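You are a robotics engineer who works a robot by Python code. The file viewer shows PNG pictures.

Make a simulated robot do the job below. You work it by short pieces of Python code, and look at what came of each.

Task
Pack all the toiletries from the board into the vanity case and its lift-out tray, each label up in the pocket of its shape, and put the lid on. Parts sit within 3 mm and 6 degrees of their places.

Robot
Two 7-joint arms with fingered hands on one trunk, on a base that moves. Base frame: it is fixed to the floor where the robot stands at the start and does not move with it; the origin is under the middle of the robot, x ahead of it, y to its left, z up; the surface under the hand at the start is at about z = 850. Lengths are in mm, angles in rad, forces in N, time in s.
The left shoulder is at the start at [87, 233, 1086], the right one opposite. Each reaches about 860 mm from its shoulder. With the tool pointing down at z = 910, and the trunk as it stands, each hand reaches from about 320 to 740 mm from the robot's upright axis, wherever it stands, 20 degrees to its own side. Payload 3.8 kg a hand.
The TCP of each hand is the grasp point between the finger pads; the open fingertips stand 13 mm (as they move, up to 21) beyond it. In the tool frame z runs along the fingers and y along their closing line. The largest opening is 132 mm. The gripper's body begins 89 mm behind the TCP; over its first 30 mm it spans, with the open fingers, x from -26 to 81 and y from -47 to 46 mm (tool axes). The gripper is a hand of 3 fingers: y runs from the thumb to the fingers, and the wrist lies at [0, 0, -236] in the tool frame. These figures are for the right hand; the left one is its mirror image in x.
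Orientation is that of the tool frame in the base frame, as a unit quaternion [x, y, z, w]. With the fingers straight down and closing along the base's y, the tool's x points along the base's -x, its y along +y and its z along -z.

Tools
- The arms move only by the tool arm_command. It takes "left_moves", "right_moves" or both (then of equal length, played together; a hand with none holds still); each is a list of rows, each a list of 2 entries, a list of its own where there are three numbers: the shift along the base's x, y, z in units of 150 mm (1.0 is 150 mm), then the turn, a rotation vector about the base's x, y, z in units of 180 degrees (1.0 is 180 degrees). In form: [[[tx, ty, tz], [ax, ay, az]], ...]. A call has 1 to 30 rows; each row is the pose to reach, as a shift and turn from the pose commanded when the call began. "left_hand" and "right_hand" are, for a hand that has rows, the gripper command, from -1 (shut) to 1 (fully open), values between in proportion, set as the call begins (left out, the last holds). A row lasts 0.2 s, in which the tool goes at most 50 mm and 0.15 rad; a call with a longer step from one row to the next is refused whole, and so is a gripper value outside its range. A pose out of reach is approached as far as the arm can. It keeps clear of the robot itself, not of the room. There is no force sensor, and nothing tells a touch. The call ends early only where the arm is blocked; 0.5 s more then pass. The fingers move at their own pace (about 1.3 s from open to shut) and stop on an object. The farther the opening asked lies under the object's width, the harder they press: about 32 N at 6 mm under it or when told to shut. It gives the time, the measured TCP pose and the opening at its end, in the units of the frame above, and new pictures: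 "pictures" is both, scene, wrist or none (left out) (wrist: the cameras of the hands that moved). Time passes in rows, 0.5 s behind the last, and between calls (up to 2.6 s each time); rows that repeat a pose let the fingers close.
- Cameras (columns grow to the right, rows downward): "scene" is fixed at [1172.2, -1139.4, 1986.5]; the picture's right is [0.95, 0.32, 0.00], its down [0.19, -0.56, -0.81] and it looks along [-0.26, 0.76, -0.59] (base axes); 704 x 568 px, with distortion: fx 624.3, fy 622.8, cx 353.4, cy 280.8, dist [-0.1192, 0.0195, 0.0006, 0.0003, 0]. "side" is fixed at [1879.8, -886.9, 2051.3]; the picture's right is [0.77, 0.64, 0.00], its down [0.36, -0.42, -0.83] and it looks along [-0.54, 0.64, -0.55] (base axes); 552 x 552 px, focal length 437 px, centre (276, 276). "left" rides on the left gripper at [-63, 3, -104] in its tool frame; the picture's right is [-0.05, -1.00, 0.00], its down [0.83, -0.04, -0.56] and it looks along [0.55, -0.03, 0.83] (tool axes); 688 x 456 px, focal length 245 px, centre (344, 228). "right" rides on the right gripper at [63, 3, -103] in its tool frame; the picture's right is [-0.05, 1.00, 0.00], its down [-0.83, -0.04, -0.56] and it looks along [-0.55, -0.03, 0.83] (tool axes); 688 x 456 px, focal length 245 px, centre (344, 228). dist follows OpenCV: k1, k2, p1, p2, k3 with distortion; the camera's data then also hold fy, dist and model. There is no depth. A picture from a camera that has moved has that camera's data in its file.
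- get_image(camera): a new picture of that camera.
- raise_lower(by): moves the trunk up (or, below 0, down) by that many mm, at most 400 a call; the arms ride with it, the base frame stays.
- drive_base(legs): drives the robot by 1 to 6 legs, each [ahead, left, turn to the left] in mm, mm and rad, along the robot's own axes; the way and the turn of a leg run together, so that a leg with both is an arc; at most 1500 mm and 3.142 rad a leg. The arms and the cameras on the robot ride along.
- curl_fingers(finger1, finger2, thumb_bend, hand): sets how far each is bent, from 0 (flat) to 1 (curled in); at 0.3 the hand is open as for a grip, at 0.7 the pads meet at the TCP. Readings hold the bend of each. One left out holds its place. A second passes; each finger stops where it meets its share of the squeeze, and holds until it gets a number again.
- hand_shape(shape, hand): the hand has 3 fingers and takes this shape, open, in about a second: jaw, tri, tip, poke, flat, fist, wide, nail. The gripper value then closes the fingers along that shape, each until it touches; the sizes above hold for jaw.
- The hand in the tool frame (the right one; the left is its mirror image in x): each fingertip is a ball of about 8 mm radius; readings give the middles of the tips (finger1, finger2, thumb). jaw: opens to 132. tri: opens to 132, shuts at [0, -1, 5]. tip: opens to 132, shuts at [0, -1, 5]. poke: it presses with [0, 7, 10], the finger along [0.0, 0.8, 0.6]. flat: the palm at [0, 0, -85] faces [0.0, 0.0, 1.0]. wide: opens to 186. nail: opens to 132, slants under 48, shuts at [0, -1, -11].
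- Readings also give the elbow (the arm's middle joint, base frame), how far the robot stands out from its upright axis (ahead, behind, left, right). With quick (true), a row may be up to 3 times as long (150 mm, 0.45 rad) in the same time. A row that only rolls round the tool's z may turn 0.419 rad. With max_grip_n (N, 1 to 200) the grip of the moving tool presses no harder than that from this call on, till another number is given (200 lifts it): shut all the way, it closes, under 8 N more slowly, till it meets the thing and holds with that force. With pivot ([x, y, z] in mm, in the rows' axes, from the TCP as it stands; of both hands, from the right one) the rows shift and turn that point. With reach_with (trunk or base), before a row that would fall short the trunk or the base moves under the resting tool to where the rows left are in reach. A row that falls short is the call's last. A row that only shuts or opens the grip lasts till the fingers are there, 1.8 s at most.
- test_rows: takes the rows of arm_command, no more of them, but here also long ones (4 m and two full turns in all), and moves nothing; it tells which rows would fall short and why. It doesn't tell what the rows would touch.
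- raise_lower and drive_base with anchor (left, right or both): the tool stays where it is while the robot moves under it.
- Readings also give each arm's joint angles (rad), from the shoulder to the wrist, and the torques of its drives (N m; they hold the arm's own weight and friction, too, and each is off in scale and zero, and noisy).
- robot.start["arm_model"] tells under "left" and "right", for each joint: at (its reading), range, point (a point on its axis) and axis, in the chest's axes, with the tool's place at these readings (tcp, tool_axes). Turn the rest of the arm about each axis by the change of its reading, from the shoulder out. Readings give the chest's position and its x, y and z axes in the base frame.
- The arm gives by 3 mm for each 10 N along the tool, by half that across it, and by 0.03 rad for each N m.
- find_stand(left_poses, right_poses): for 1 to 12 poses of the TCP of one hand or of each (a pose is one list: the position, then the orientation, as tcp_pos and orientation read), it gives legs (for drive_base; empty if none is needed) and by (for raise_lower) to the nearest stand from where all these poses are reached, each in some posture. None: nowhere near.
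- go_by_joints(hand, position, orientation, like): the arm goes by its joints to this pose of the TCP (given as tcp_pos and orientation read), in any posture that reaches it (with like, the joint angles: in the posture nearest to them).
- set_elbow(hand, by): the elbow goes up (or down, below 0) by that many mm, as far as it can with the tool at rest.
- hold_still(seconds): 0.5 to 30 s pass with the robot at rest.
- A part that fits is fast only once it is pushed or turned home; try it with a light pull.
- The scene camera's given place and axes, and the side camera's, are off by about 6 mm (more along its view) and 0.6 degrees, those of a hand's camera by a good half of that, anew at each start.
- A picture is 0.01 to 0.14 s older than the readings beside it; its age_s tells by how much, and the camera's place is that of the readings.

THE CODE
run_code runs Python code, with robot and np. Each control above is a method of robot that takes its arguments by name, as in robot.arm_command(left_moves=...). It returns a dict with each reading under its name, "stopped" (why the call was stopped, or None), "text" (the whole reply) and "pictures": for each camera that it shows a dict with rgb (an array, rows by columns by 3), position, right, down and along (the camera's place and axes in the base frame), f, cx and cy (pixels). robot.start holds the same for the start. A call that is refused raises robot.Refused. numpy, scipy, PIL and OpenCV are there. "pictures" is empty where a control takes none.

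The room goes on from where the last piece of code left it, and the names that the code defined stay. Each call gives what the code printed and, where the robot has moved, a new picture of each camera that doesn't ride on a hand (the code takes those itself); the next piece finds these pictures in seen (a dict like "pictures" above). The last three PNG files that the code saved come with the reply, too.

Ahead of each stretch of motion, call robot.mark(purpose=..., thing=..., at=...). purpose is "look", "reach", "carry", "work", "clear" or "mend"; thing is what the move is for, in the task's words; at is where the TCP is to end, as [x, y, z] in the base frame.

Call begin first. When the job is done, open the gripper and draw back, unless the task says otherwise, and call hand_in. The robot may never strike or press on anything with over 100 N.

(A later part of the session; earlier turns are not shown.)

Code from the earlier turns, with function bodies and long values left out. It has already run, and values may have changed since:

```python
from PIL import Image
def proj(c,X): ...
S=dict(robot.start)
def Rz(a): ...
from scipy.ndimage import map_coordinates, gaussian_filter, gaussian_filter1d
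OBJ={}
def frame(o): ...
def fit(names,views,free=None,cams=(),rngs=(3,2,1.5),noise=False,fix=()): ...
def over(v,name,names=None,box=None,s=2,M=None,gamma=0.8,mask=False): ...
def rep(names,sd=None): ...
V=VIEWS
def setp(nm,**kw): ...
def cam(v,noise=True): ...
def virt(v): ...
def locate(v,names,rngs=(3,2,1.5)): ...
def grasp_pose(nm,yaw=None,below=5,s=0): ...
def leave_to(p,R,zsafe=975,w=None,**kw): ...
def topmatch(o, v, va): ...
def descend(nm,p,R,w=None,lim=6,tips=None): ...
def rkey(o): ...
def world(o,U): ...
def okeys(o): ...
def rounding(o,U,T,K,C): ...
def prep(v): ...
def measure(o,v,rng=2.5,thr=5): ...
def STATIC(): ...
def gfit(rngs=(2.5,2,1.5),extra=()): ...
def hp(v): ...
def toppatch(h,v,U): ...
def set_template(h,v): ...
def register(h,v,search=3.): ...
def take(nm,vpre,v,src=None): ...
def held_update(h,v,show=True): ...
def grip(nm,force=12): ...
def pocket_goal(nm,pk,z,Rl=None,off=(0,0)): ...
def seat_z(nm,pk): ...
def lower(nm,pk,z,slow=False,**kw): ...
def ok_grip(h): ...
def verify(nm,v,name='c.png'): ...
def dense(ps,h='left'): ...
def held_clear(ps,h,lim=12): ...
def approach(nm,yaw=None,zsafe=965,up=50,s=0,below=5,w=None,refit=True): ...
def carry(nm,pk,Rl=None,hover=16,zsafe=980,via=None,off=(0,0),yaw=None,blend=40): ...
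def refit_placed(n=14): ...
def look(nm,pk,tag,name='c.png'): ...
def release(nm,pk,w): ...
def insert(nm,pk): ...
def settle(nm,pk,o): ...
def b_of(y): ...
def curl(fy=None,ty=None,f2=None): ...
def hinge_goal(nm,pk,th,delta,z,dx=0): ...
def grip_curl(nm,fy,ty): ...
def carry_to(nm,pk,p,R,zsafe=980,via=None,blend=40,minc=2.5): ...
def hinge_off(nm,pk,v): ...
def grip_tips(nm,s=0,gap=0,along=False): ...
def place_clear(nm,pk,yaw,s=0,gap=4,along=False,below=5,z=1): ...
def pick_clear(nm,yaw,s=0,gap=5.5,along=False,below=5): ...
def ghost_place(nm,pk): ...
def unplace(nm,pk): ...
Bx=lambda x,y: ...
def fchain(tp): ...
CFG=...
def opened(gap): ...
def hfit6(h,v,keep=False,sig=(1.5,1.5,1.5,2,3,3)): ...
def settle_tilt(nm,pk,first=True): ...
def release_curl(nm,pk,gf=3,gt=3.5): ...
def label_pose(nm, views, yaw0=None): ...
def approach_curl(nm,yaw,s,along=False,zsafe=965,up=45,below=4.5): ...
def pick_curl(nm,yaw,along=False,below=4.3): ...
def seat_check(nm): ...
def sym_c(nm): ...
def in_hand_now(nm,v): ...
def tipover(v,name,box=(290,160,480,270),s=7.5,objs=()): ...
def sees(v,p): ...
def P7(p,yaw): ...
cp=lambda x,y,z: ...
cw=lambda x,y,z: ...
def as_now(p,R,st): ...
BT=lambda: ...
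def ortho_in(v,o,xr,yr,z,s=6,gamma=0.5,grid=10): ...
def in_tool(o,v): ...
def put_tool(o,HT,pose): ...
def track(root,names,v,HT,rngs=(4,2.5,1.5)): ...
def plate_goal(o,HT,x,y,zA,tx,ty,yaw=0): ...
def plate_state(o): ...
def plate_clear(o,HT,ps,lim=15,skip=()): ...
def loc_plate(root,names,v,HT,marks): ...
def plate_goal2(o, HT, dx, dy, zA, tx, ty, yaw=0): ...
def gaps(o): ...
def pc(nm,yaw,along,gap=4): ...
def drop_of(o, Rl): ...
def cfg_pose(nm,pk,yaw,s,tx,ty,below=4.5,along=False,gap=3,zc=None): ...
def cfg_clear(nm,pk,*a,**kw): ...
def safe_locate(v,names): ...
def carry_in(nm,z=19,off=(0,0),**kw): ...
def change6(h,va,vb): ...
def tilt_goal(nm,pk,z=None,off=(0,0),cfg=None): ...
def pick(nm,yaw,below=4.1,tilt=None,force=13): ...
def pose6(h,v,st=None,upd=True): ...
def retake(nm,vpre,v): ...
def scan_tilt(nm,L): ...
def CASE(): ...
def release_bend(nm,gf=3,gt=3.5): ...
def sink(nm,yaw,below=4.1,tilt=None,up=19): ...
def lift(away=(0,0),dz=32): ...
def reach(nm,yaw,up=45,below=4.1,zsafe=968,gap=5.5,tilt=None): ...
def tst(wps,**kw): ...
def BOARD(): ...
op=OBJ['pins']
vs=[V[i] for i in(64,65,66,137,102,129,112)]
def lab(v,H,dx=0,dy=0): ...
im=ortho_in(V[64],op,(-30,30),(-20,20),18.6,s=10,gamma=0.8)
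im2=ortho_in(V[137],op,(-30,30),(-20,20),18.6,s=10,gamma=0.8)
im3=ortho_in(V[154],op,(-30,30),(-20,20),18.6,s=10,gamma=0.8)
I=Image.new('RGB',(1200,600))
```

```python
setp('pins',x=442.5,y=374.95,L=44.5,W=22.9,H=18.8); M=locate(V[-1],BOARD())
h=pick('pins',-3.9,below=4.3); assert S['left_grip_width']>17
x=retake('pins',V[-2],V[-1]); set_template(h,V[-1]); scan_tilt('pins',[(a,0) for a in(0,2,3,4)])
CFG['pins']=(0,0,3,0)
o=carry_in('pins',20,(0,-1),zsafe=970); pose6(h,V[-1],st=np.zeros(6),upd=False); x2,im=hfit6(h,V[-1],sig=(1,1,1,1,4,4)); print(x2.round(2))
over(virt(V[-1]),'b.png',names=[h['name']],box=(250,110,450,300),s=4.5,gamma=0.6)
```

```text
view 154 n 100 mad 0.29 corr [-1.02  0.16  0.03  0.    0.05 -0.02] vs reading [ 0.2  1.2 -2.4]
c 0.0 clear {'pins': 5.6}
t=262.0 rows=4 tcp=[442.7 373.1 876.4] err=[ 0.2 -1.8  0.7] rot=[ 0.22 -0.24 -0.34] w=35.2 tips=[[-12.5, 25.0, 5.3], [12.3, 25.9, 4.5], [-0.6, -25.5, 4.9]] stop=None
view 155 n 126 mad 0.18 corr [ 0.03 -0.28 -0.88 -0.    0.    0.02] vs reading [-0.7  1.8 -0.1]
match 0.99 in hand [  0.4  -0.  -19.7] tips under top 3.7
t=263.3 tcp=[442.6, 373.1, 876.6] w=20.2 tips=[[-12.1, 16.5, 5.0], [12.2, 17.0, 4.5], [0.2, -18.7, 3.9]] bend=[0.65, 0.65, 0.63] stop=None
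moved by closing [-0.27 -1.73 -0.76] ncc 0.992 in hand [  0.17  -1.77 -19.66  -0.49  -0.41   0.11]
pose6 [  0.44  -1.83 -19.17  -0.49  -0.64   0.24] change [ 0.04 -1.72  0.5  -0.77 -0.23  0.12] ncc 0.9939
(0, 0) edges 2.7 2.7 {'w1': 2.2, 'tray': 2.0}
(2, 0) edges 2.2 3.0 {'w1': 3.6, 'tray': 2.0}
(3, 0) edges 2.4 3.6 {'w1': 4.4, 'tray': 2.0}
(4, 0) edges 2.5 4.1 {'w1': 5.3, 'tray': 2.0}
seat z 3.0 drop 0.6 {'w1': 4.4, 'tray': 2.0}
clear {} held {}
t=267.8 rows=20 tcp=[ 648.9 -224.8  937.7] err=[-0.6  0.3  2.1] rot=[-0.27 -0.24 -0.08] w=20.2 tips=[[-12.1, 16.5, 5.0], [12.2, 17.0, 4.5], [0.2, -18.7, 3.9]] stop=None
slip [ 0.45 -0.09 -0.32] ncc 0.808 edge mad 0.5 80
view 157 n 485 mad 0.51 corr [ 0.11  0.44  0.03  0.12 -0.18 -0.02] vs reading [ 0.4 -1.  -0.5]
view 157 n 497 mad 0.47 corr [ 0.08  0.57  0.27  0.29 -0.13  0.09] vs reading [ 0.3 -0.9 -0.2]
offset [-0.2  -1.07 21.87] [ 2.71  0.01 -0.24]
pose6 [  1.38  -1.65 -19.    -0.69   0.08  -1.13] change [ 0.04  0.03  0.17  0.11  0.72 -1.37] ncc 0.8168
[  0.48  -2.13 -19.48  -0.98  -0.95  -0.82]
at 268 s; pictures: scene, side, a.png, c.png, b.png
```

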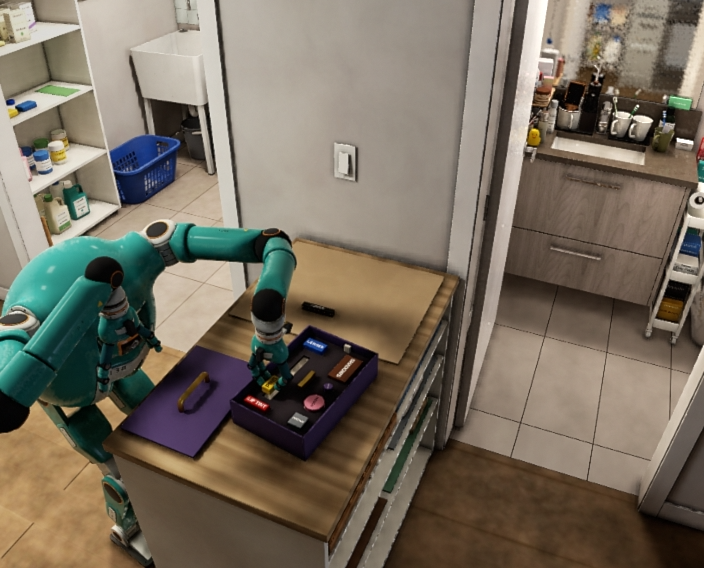

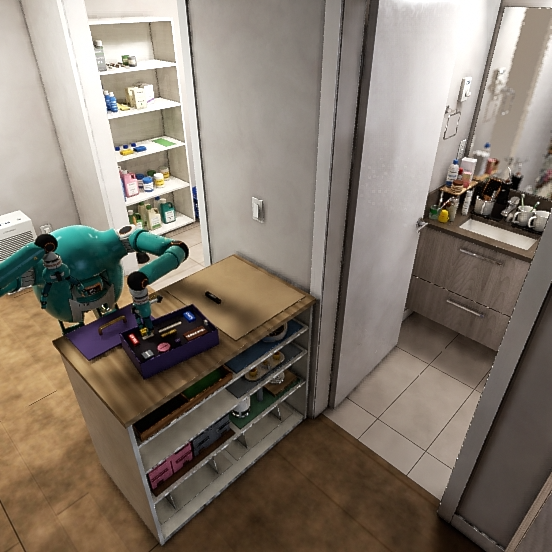

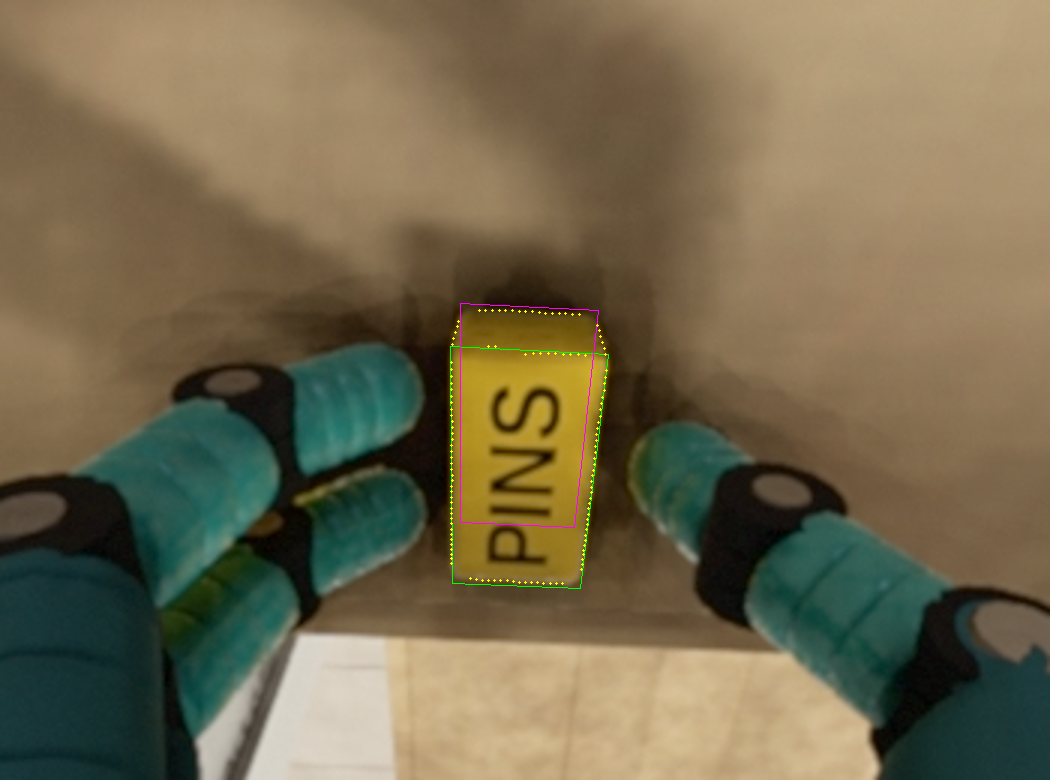

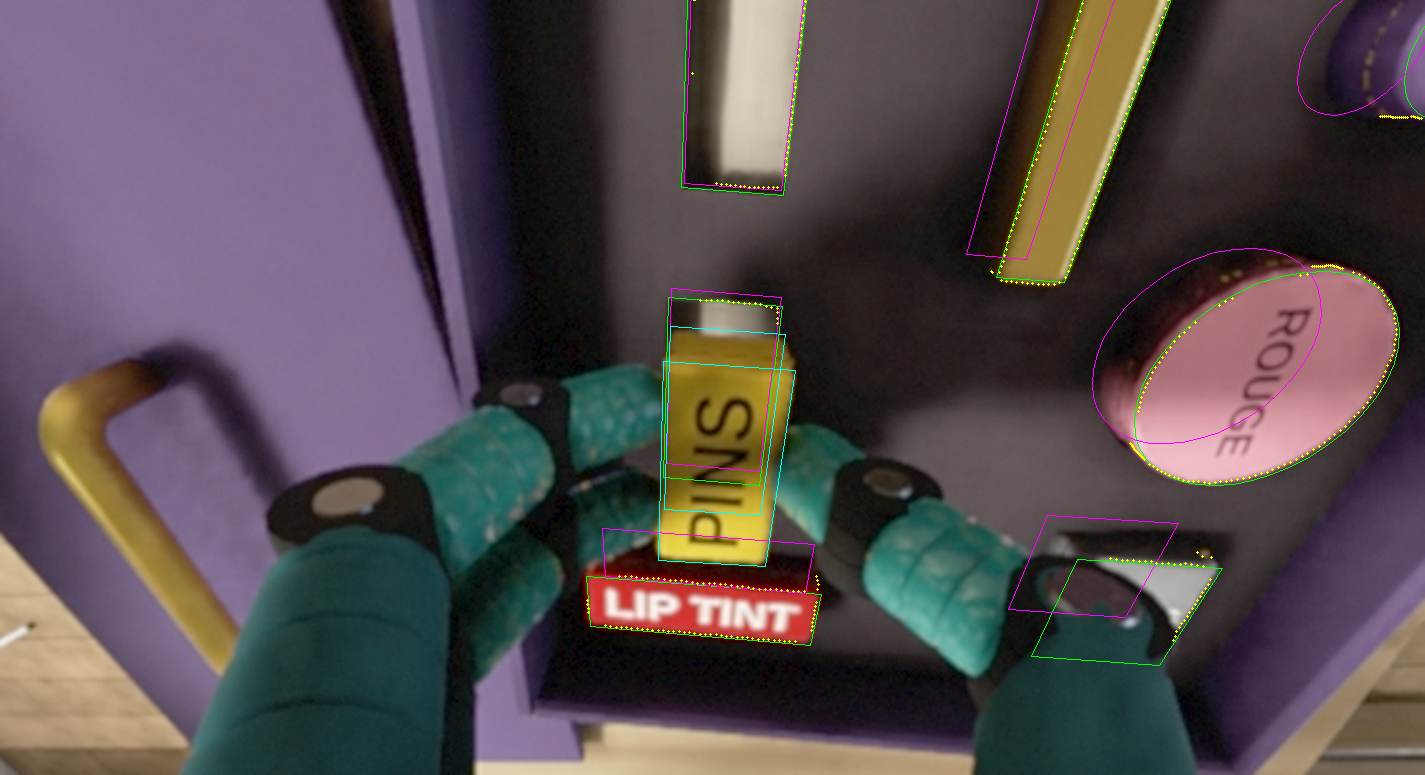

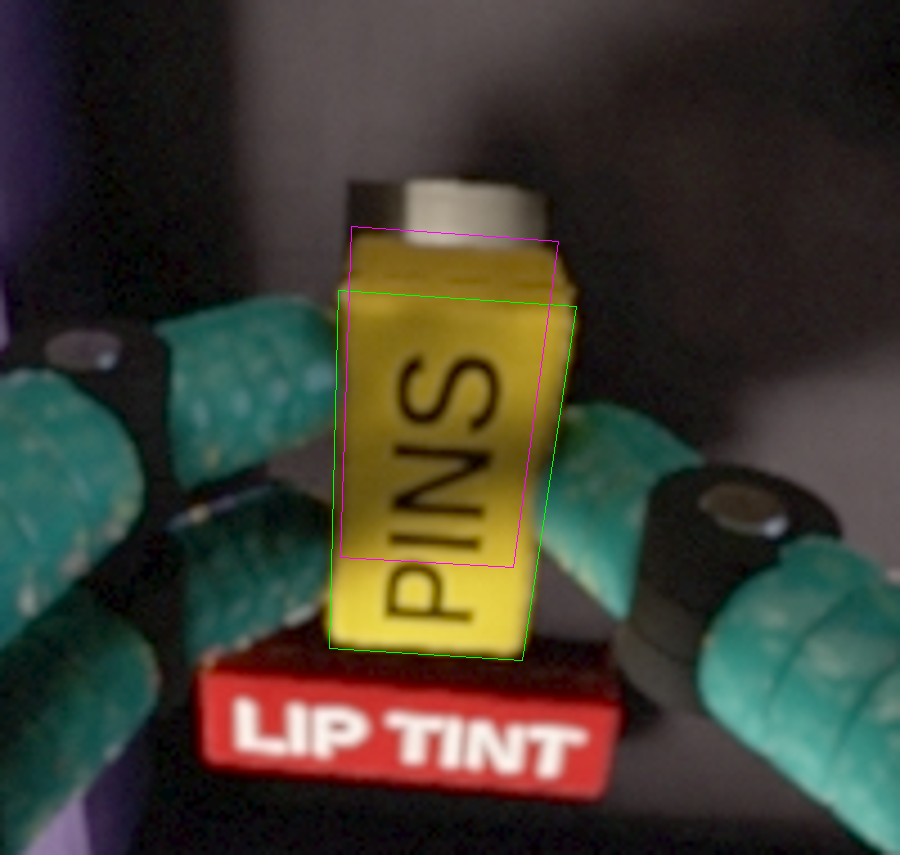

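```python
setp('h_pins',x=0.7,y=-1.95,z=-19.3); set_template(h,V[-1])
def ok_grip(h): return h['ncc']>0.78 and np.abs(h['d'][:2]).max()<1.0
o,zs=settle_tilt('pins','t_pins')
assert ok_grip(h) and o[0][2]<4.8
release('pins','t_pins',27); seat_check('pins')
```

```text
clear {}
t=268.6 rows=2 tcp=[ 650.  -223.1  926.6] err=[1.8 2.  0.4] rot=[ 0.16 -0.05  0.25] w=20.2 tips=[[-12.1, 16.5, 5.0], [12.2, 17.0, 4.5], [0.2, -18.7, 3.9]] stop=None
slip [-0.01 -0.   -0.  ] ncc 0.996 edge mad 0.38 83
view 158 n 499 mad 0.46 corr [ 0.42 -0.54  0.54  0.23 -0.06 -0.08] vs reading [-0.8 -1.   0. ]
offset [ 1.35 -0.69 10.89] [ 2.94 -0.47  0.14]
seat z 2.8 clear {'w1': 4.4, 'tray': 2.0}
t=269.2 rows=2 tcp=[ 648.8 -224.9  919.7] err=[0.6 0.2 1.1] rot=[-0.64  0.04  0.19] w=20.4 tips=[[-12.1, 16.5, 5.0], [12.2, 17.0, 4.5], [0.0, -19.3, 3.3]] stop=None
slip [-0.07  0.24  0.13] ncc 0.996 edge mad 0.41 84
view 159 n 410 mad 0.44 corr [ 0.79  0.76  0.03  0.46 -0.13  0.04] vs reading [-0.6 -1.2  0.5]
offset [-1.06  0.09  4.43] [2.89 0.15 0.46]
low edge over floor 3.8 high edge 5.0
t=270.5 tcp=[648.4, -224.9, 919.4] w=26.2 tips=[[-11.8, 20.0, 6.2], [12.1, 19.7, 5.1], [0.7, -20.5, 2.7]] bend=[0.63, 0.62, 0.62] stop=None
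view 160 n 395 mad 0.32 corr [ 0.77  0.62  0.3   0.44 -0.02  0.13] vs reading [-0.6 -1.4  0.6]
seated? pins top off [-1.  -1.2 -0.4] yaw/tilt [ 0.  -0.8  0.6] edges 80
pins seated fit [-1.  -1.3 -0.2] ncc 0.992 | free [-1.1 -1.7 -0.4 -0.2 -0.4  0.3] ncc 0.993
at 271 s; pictures: scene, side, a.png, b.png, c.png
```

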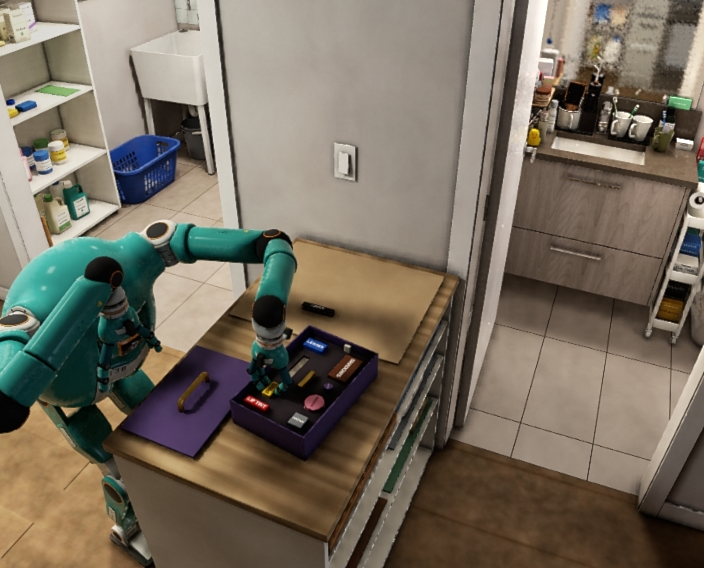

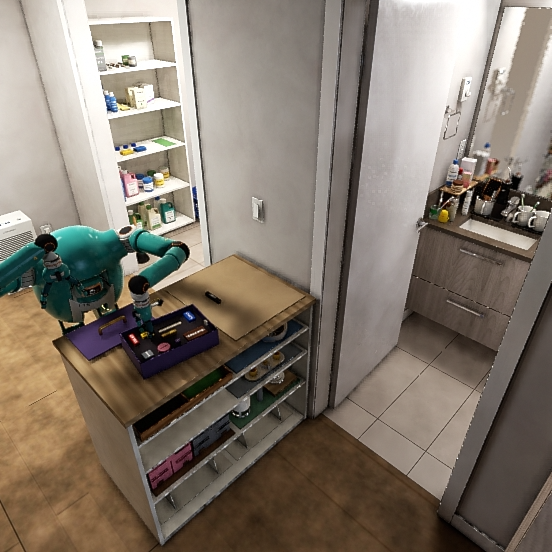

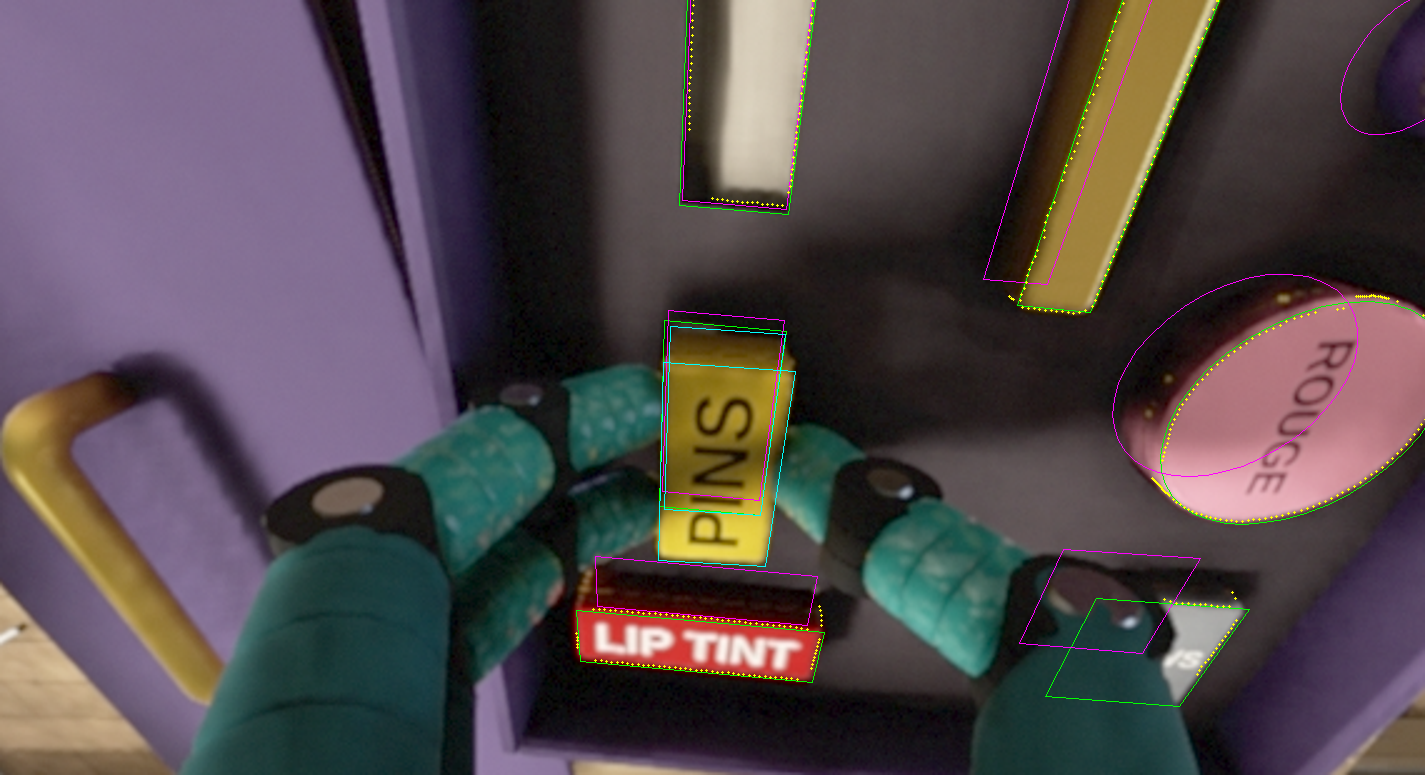

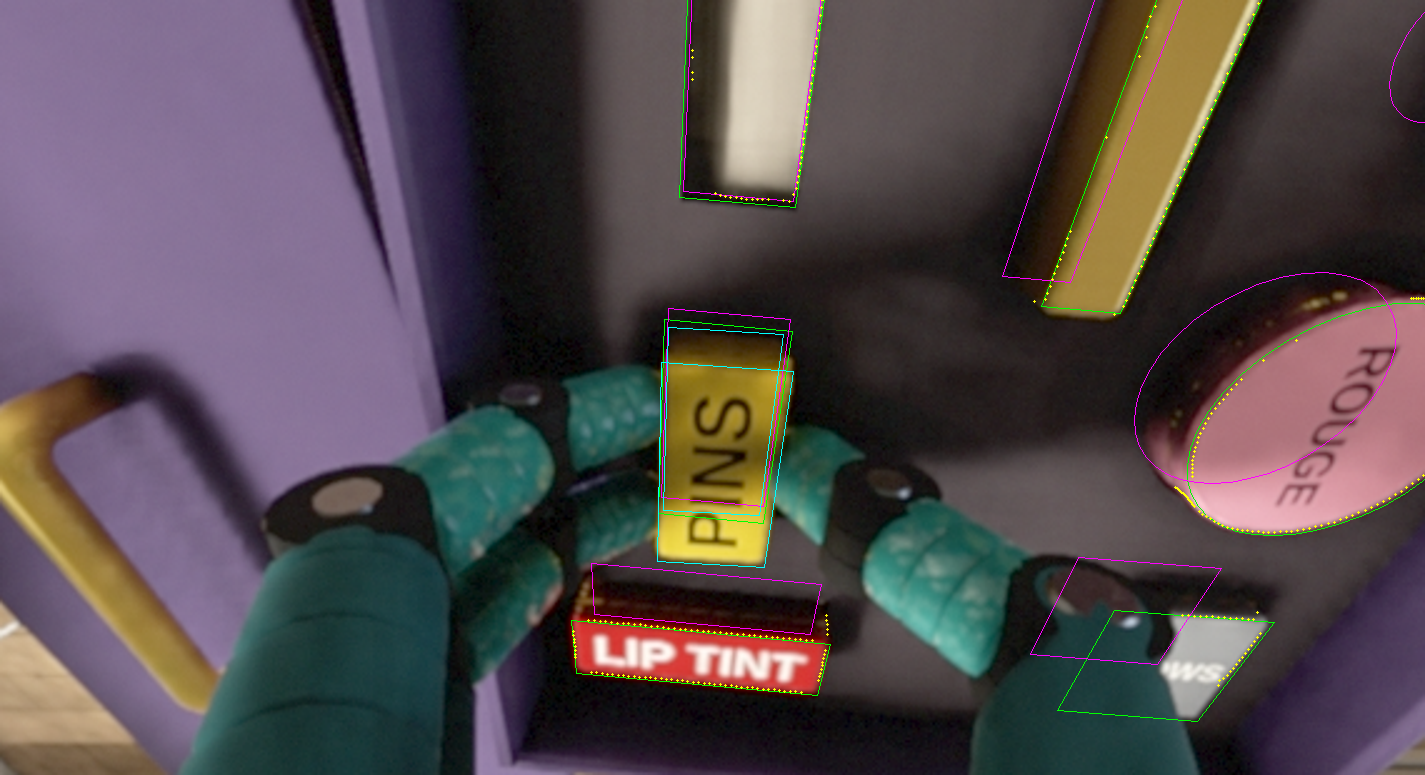

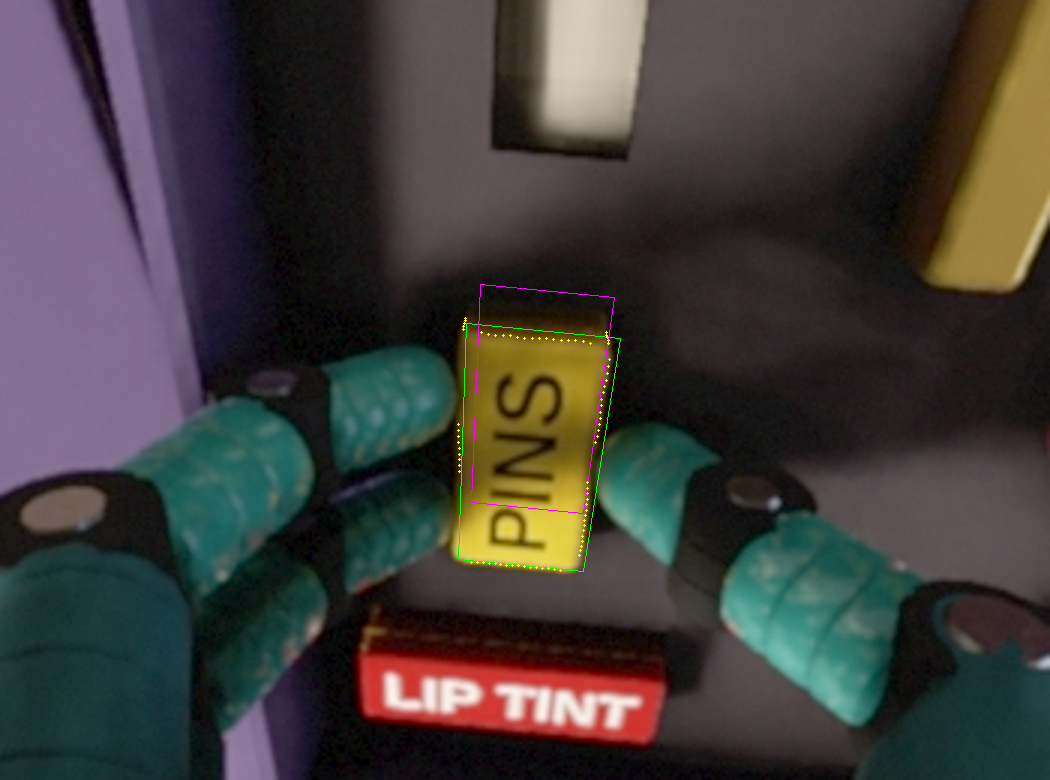

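```python
lift((0,0),38); over(V[-1],'b.png',names=CASE(),s=2,gamma=0.6)
reach('liner',-3.9,gap=6.5)
```

```text
lift {}
t=271.6 rows=3 tcp=[ 648.9 -225.3  956.2] err=[ 1.1  1.  -1.8] rot=[-0.19  0.19 -0.22] w=25.2 tips=[[-11.8, 21.1, 5.9], [12.0, 20.6, 4.7], [-0.2, -23.9, 5.2]] stop=None
view 161 n 549 mad 0.49 corr [ 0.04  0.41 -0.33  0.09 -0.1   0.18] vs reading [-1.  -1.3  0.1]
seated? pins top off [-0.   1.2  2.1] yaw/tilt [-0.1  0.9 -0.2] edges 92
w 30.080377533034692 clear {}
t=275.1 rows=15 tcp=[616.6 150.8 920.2] err=[-0.3  2.7 -0.6] rot=[ 0.11 -0.   -0.46] w=27.9 tips=[[-12.1, 22.6, 6.0], [11.7, 23.5, 6.0], [0.5, -24.1, 4.9]] stop=None
view 162 n 214 mad 0.15 corr [-1.44 -0.44  0.8   0.02  0.04  0.06] vs reading [ 0.8  0.2 -0.9]
liner     x=616.9 y=148.1 z=856.6 yaw=-3.9 L=97.3 W=17.0 H=18.7
view 162 n 215 mad 0.14 corr [-1.49 -0.43  0.71  0.02  0.05  0.06] vs reading [ 0.7  0.2 -1. ]
at 275 s; pictures: scene, side, b.png, c.png
```

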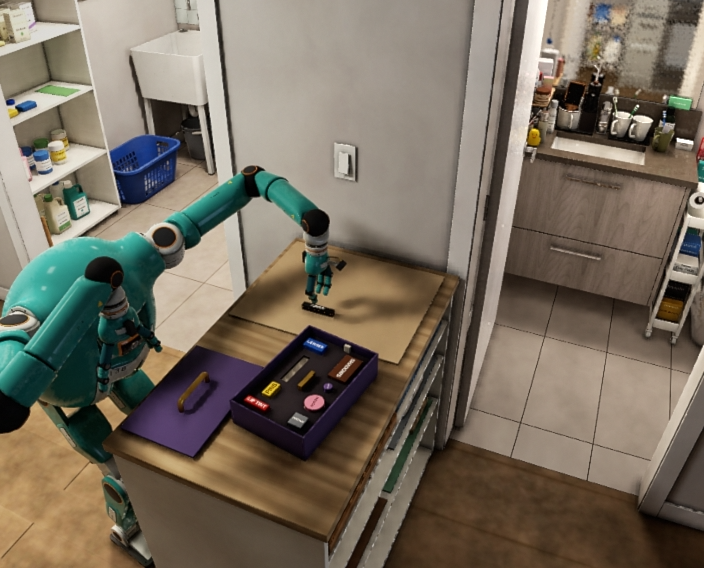

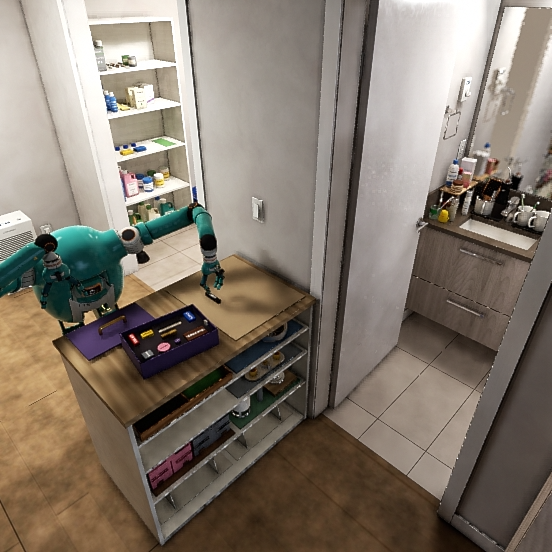

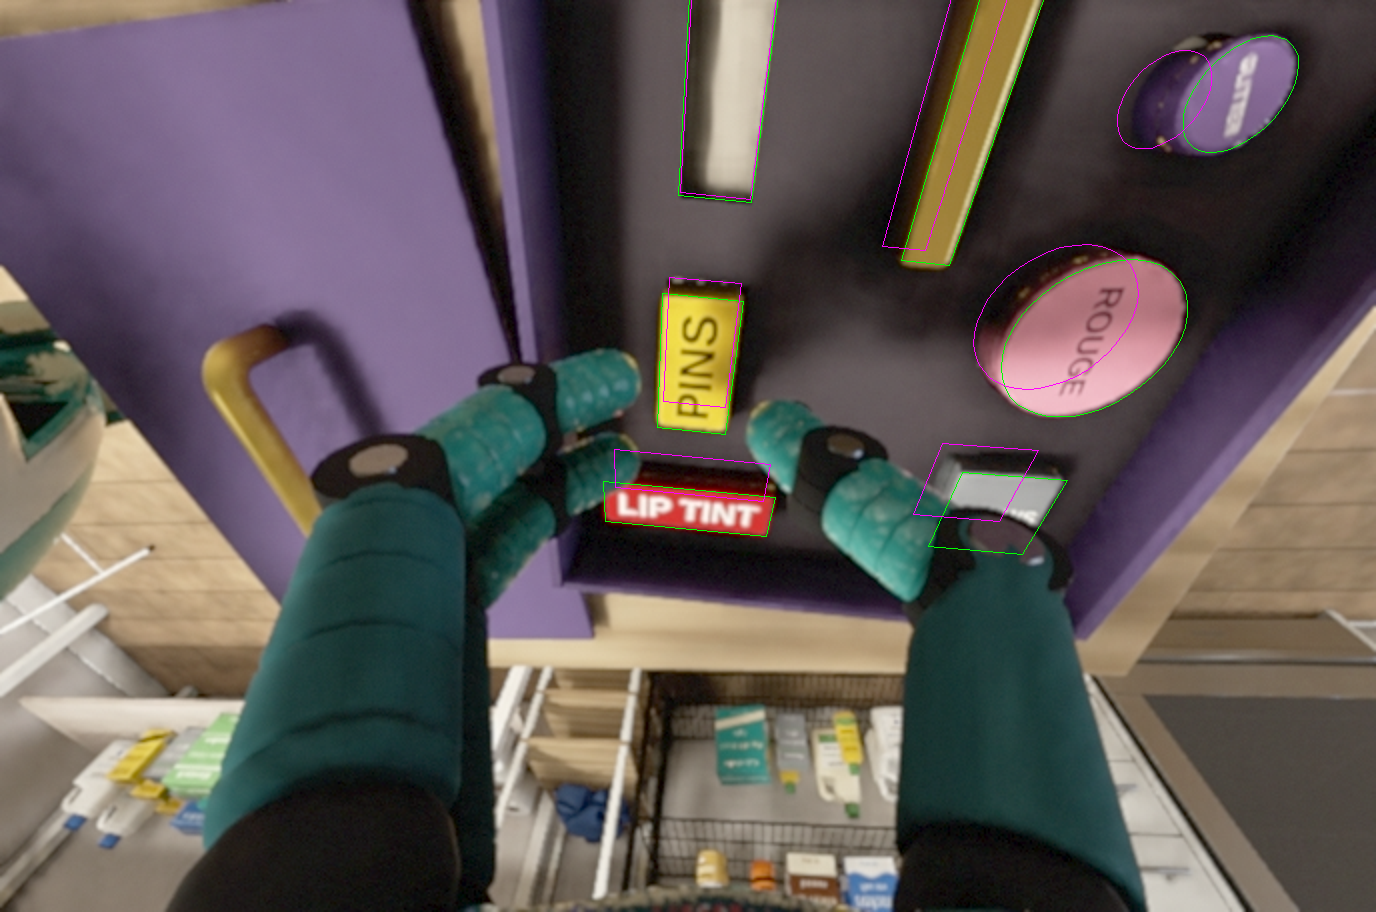

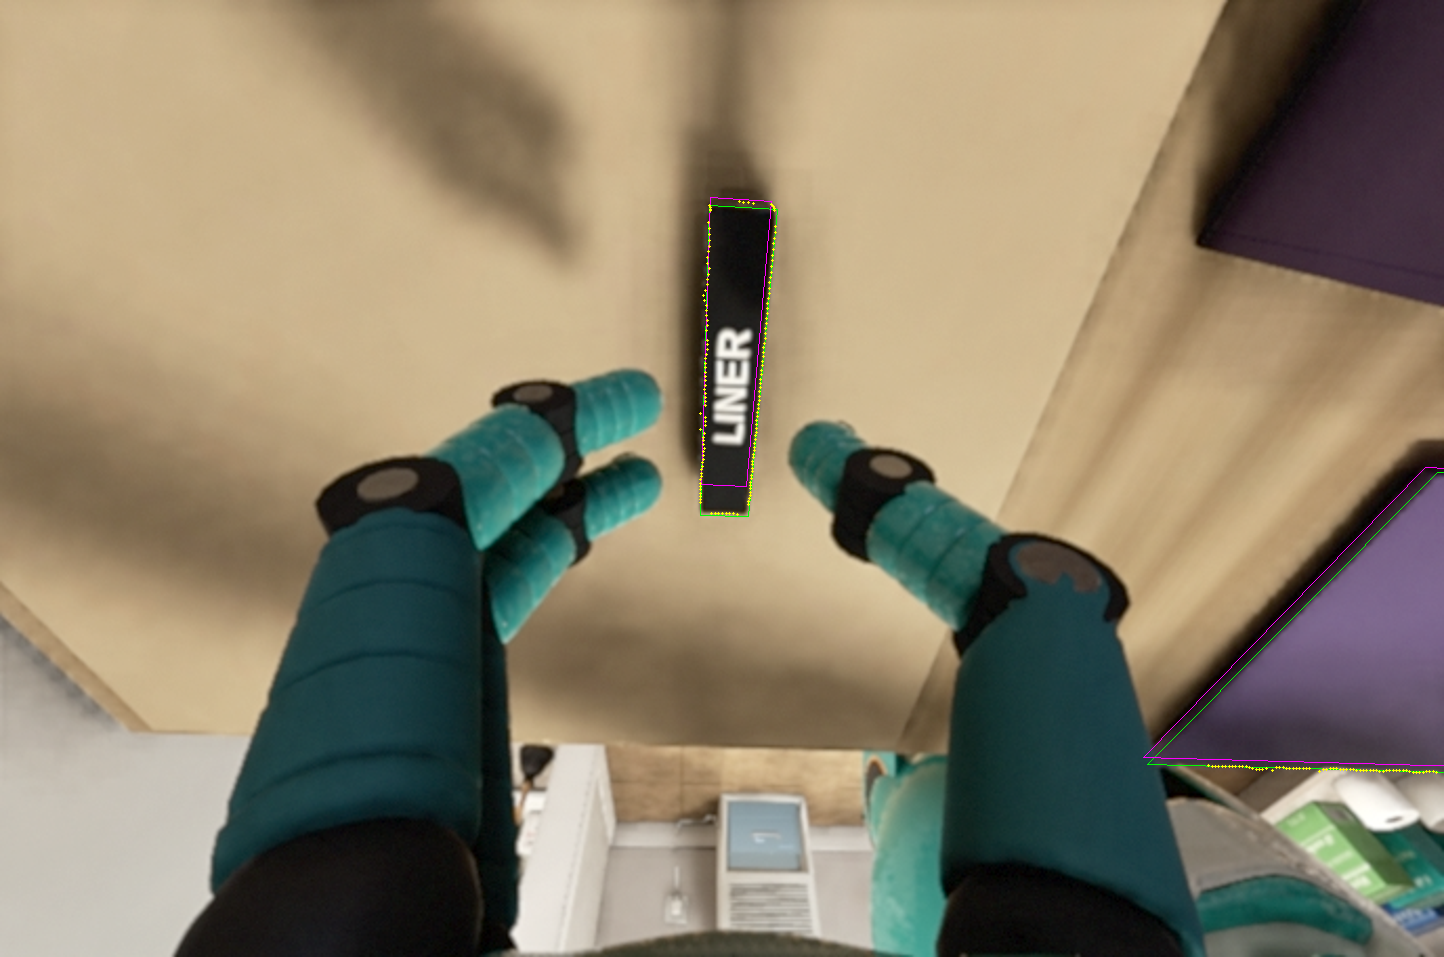

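```python
label_pose('pins',[V[160],V[161]],yaw0=90); label_pose('pins',[V[161]],yaw0=90)
h=pick('liner',-3.9,below=4.2); assert S['left_grip_width']>11
x=retake('liner',V[-2],V[-1]); set_template(h,V[-1]); scan_tilt('liner',[(a,0) for a in(0,2,3,4)])
CFG['liner']=(0,0,2.5,0)
o=carry_in('liner',21,(0,-0.5),zsafe=970); pose6(h,V[-1],st=np.zeros(6),upd=False); x2,im=hfit6(h,V[-1],sig=(1,1,1,1,2,2)); print(x2.round(2))
over(virt(V[-1]),'b.png',names=[h['name']],box=(250,60,450,310),s=4,gamma=0.5)
```

```text
pins seated fit [-1.  -1.2  0.2] ncc 0.938 | free [-1.1 -0.1  1.4  0.2  1.1  0.3] ncc 0.945
pins seated fit [-0.9 -1.   0.2] ncc 0.902 | free [-1.1 -0.8  0.3  0.1  0.2  0.4] ncc 0.902
c 0.0 clear {'liner': 6.1}
t=276.3 rows=4 tcp=[618.5 147.1 876.9] err=[ 1.6 -1.   1.2] rot=[0.12 0.11 0.12] w=27.9 tips=[[-12.1, 22.6, 6.0], [11.7, 23.5, 6.0], [0.5, -24.1, 4.9]] stop=None
view 163 n 163 mad 0.24 corr [-0.19 -0.38 -0.47  0.01 -0.01  0.07] vs reading [-0.5  0.2 -0.7]
match 1.0 in hand [ -1.1   0.7 -19.6] tips under top 3.7
t=277.6 tcp=[618.4, 147.2, 877.0] w=14.2 tips=[[-12.0, 15.3, 4.7], [12.3, 15.0, 5.1], [0.3, -14.7, 4.3]] bend=[0.66, 0.66, 0.66] stop=None
moved by closing [-0.34 -1.07 -0.01] ncc 0.986 in hand [ -1.44  -0.39 -19.6   -0.21  -0.03  -0.15]
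pose6 [ -1.35  -1.14 -19.13  -0.27  -2.37   0.45] change [-0.03 -1.05  0.46 -0.07 -2.34  0.6 ] ncc 0.9948
(0, 0) edges 2.8 2.8 {'w1': 4.8, 'tray': 2.0}
(2, 0) edges 3.1 3.6 {'w1': 6.4, 'tray': 2.0}
(3, 0) edges 3.2 4.1 {'w1': 7.2, 'tray': 2.0, 'tab': 8.4}
(4, 0) edges 3.3 4.5 {'w1': 8.0, 'tray': 2.0, 'tab': 7.8}
seat z 3.5 drop 0.4 {'w1': 6.8, 'tray': 2.0}
clear {} held {}
t=281.3 rows=17 tcp=[ 670.3 -133.   935.8] err=[-0.4 -2.3 -0.7] rot=[-0.2  -0.23 -0.27] w=13.2 tips=[[-12.0, 15.3, 4.7], [12.3, 15.0, 5.1], [0.3, -14.7, 4.3]] stop=None
slip [ 0.19 -0.25  0.15] ncc 0.937 edge mad 0.41 134
view 165 n 359 mad 0.41 corr [ 0.8   0.2  -0.2  -0.15  0.25  0.06] vs reading [-0.6 -1.  -0.6]
view 165 n 349 mad 0.32 corr [ 0.59  0.47 -0.33 -0.13  0.18 -0.01] vs reading [-0.8 -0.8 -0.7]
offset [-3.17 -0.26 19.57] [ 2.34  0.24 -0.09]
pose6 [ -0.99  -1.09 -19.03  -0.14  -1.49   0.13] change [ 0.07  0.01  0.11 -0.02  0.88 -0.32] ncc 0.9376
[ -0.94  -1.24 -19.12  -0.07  -2.37   0.53]
at 281 s; pictures: scene, side, a.png, c.png, b.png
```

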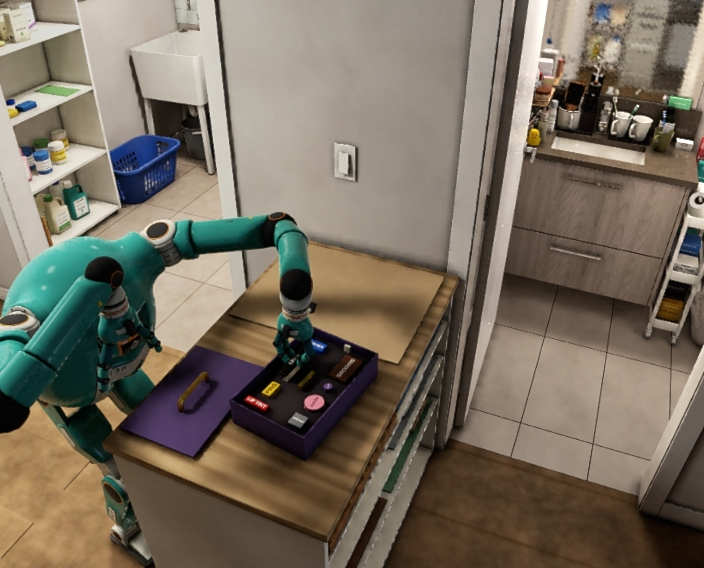

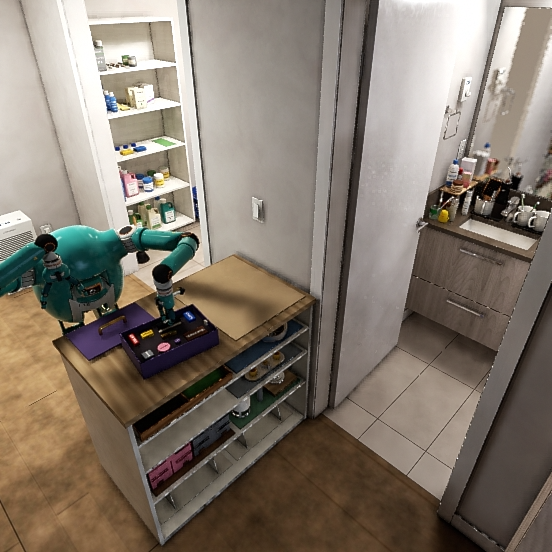

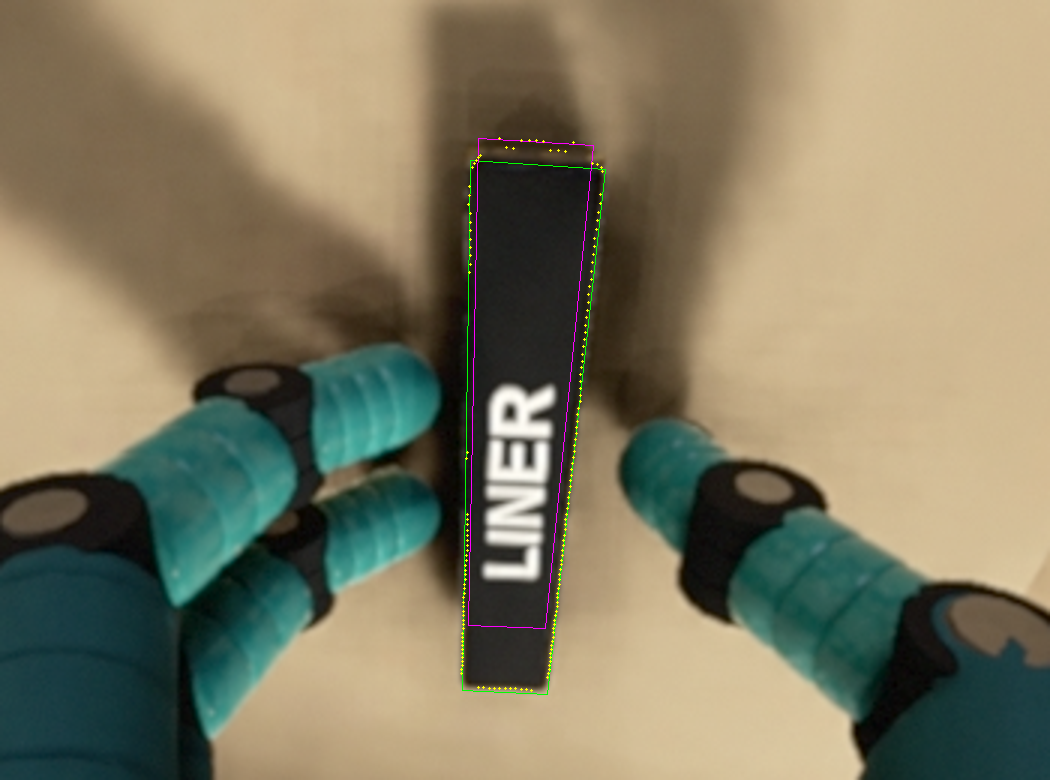

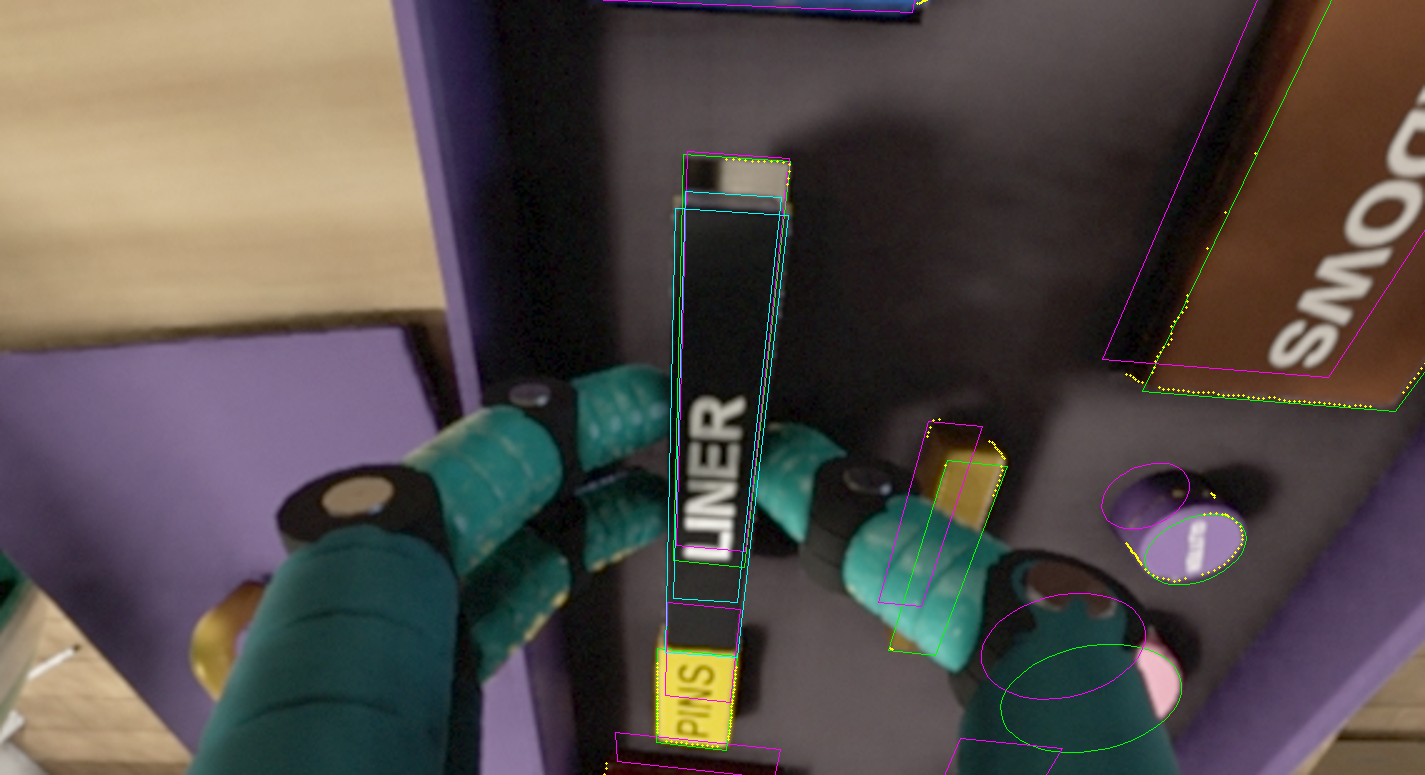

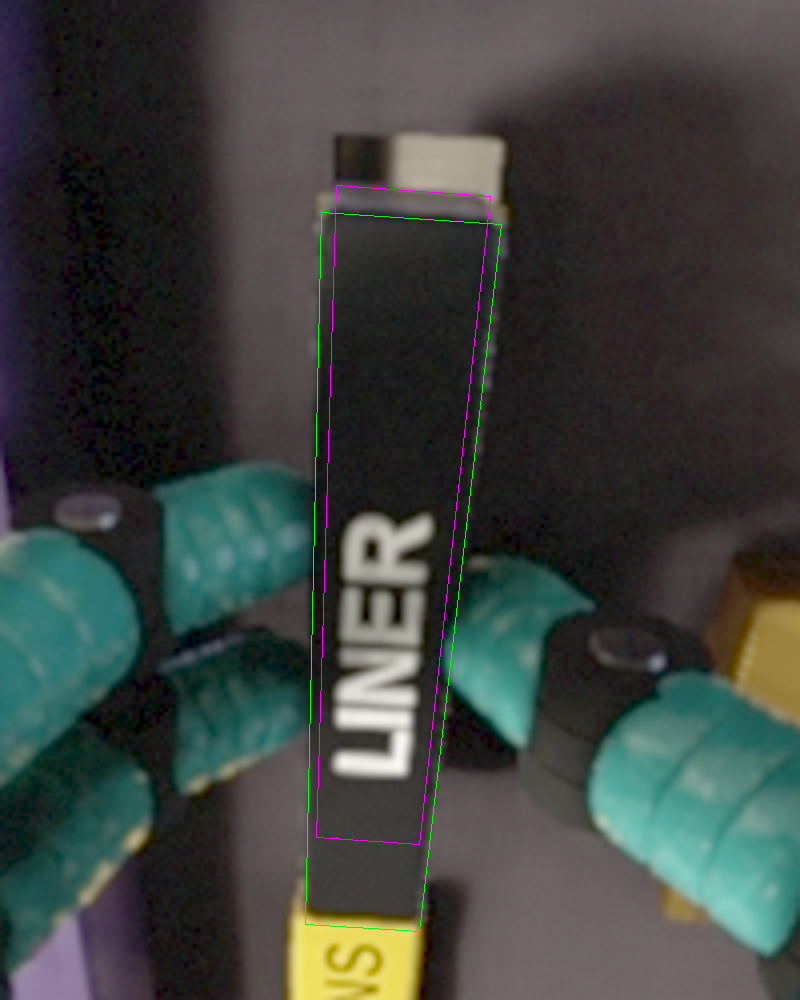

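```python
setp('h_liner',x=-1.0,y=-1.2,z=-19.1,yaw=-0.12,rx=-2,ry=0.3); set_template(h,V[-1]); CFG['liner']=(0,0,1.5,0)
o,zs=settle_tilt('liner','t_liner'); pose6(h,V[-1],st=np.zeros(6),upd=False)
assert ok_grip(h) and o[0][2]<4.8
```

```text
clear {}
t=282.2 rows=2 tcp=[ 668.3 -129.1  928.3] err=[-1.3  1.7  2.8] rot=[ 0.55  0.14 -0.06] w=13.2 tips=[[-12.0, 15.3, 4.7], [12.3, 15.0, 5.1], [0.3, -14.7, 4.3]] stop=None
slip [ 0.  0. -0.] ncc 0.982 edge mad 0.46 126
view 166 n 401 mad 0.49 corr [ 0.85 -0.18 -0.89 -0.08  0.15  0.05] vs reading [ 0.2 -1.2 -0.9]
offset [ 0.38  1.39 11.88] [ 2.   -0.42 -0.08]
seat z 3.2 clear {'w1': 5.6, 'tray': 2.0}
t=282.9 rows=2 tcp=[ 670.  -129.2  920.1] err=[0.4 1.6 1.4] rot=[-0.26 -0.67  0.05] w=13.3 tips=[[-12.0, 15.3, 4.7], [12.3, 15.0, 5.1], [0.3, -14.7, 4.3]] stop=None
slip [-0.15  0.23 -0.17] ncc 0.961 edge mad 0.74 111
view 167 n 368 mad 0.52 corr [ 0.33  0.45 -0.19 -0.11  0.03  0.08] vs reading [-0.3 -1.2 -0.6]
offset [0.13 0.07 4.02] [ 0.79  0.22 -0.13]
low edge over floor 3.8 high edge 4.2
pose6 [ -1.15  -1.24 -19.47  -0.05  -2.85  -0.87] change [-0.38  0.01 -0.38  0.24 -0.85 -1.17] ncc 0.9788
at 283 s; pictures: scene, side, a.png, b.png
```

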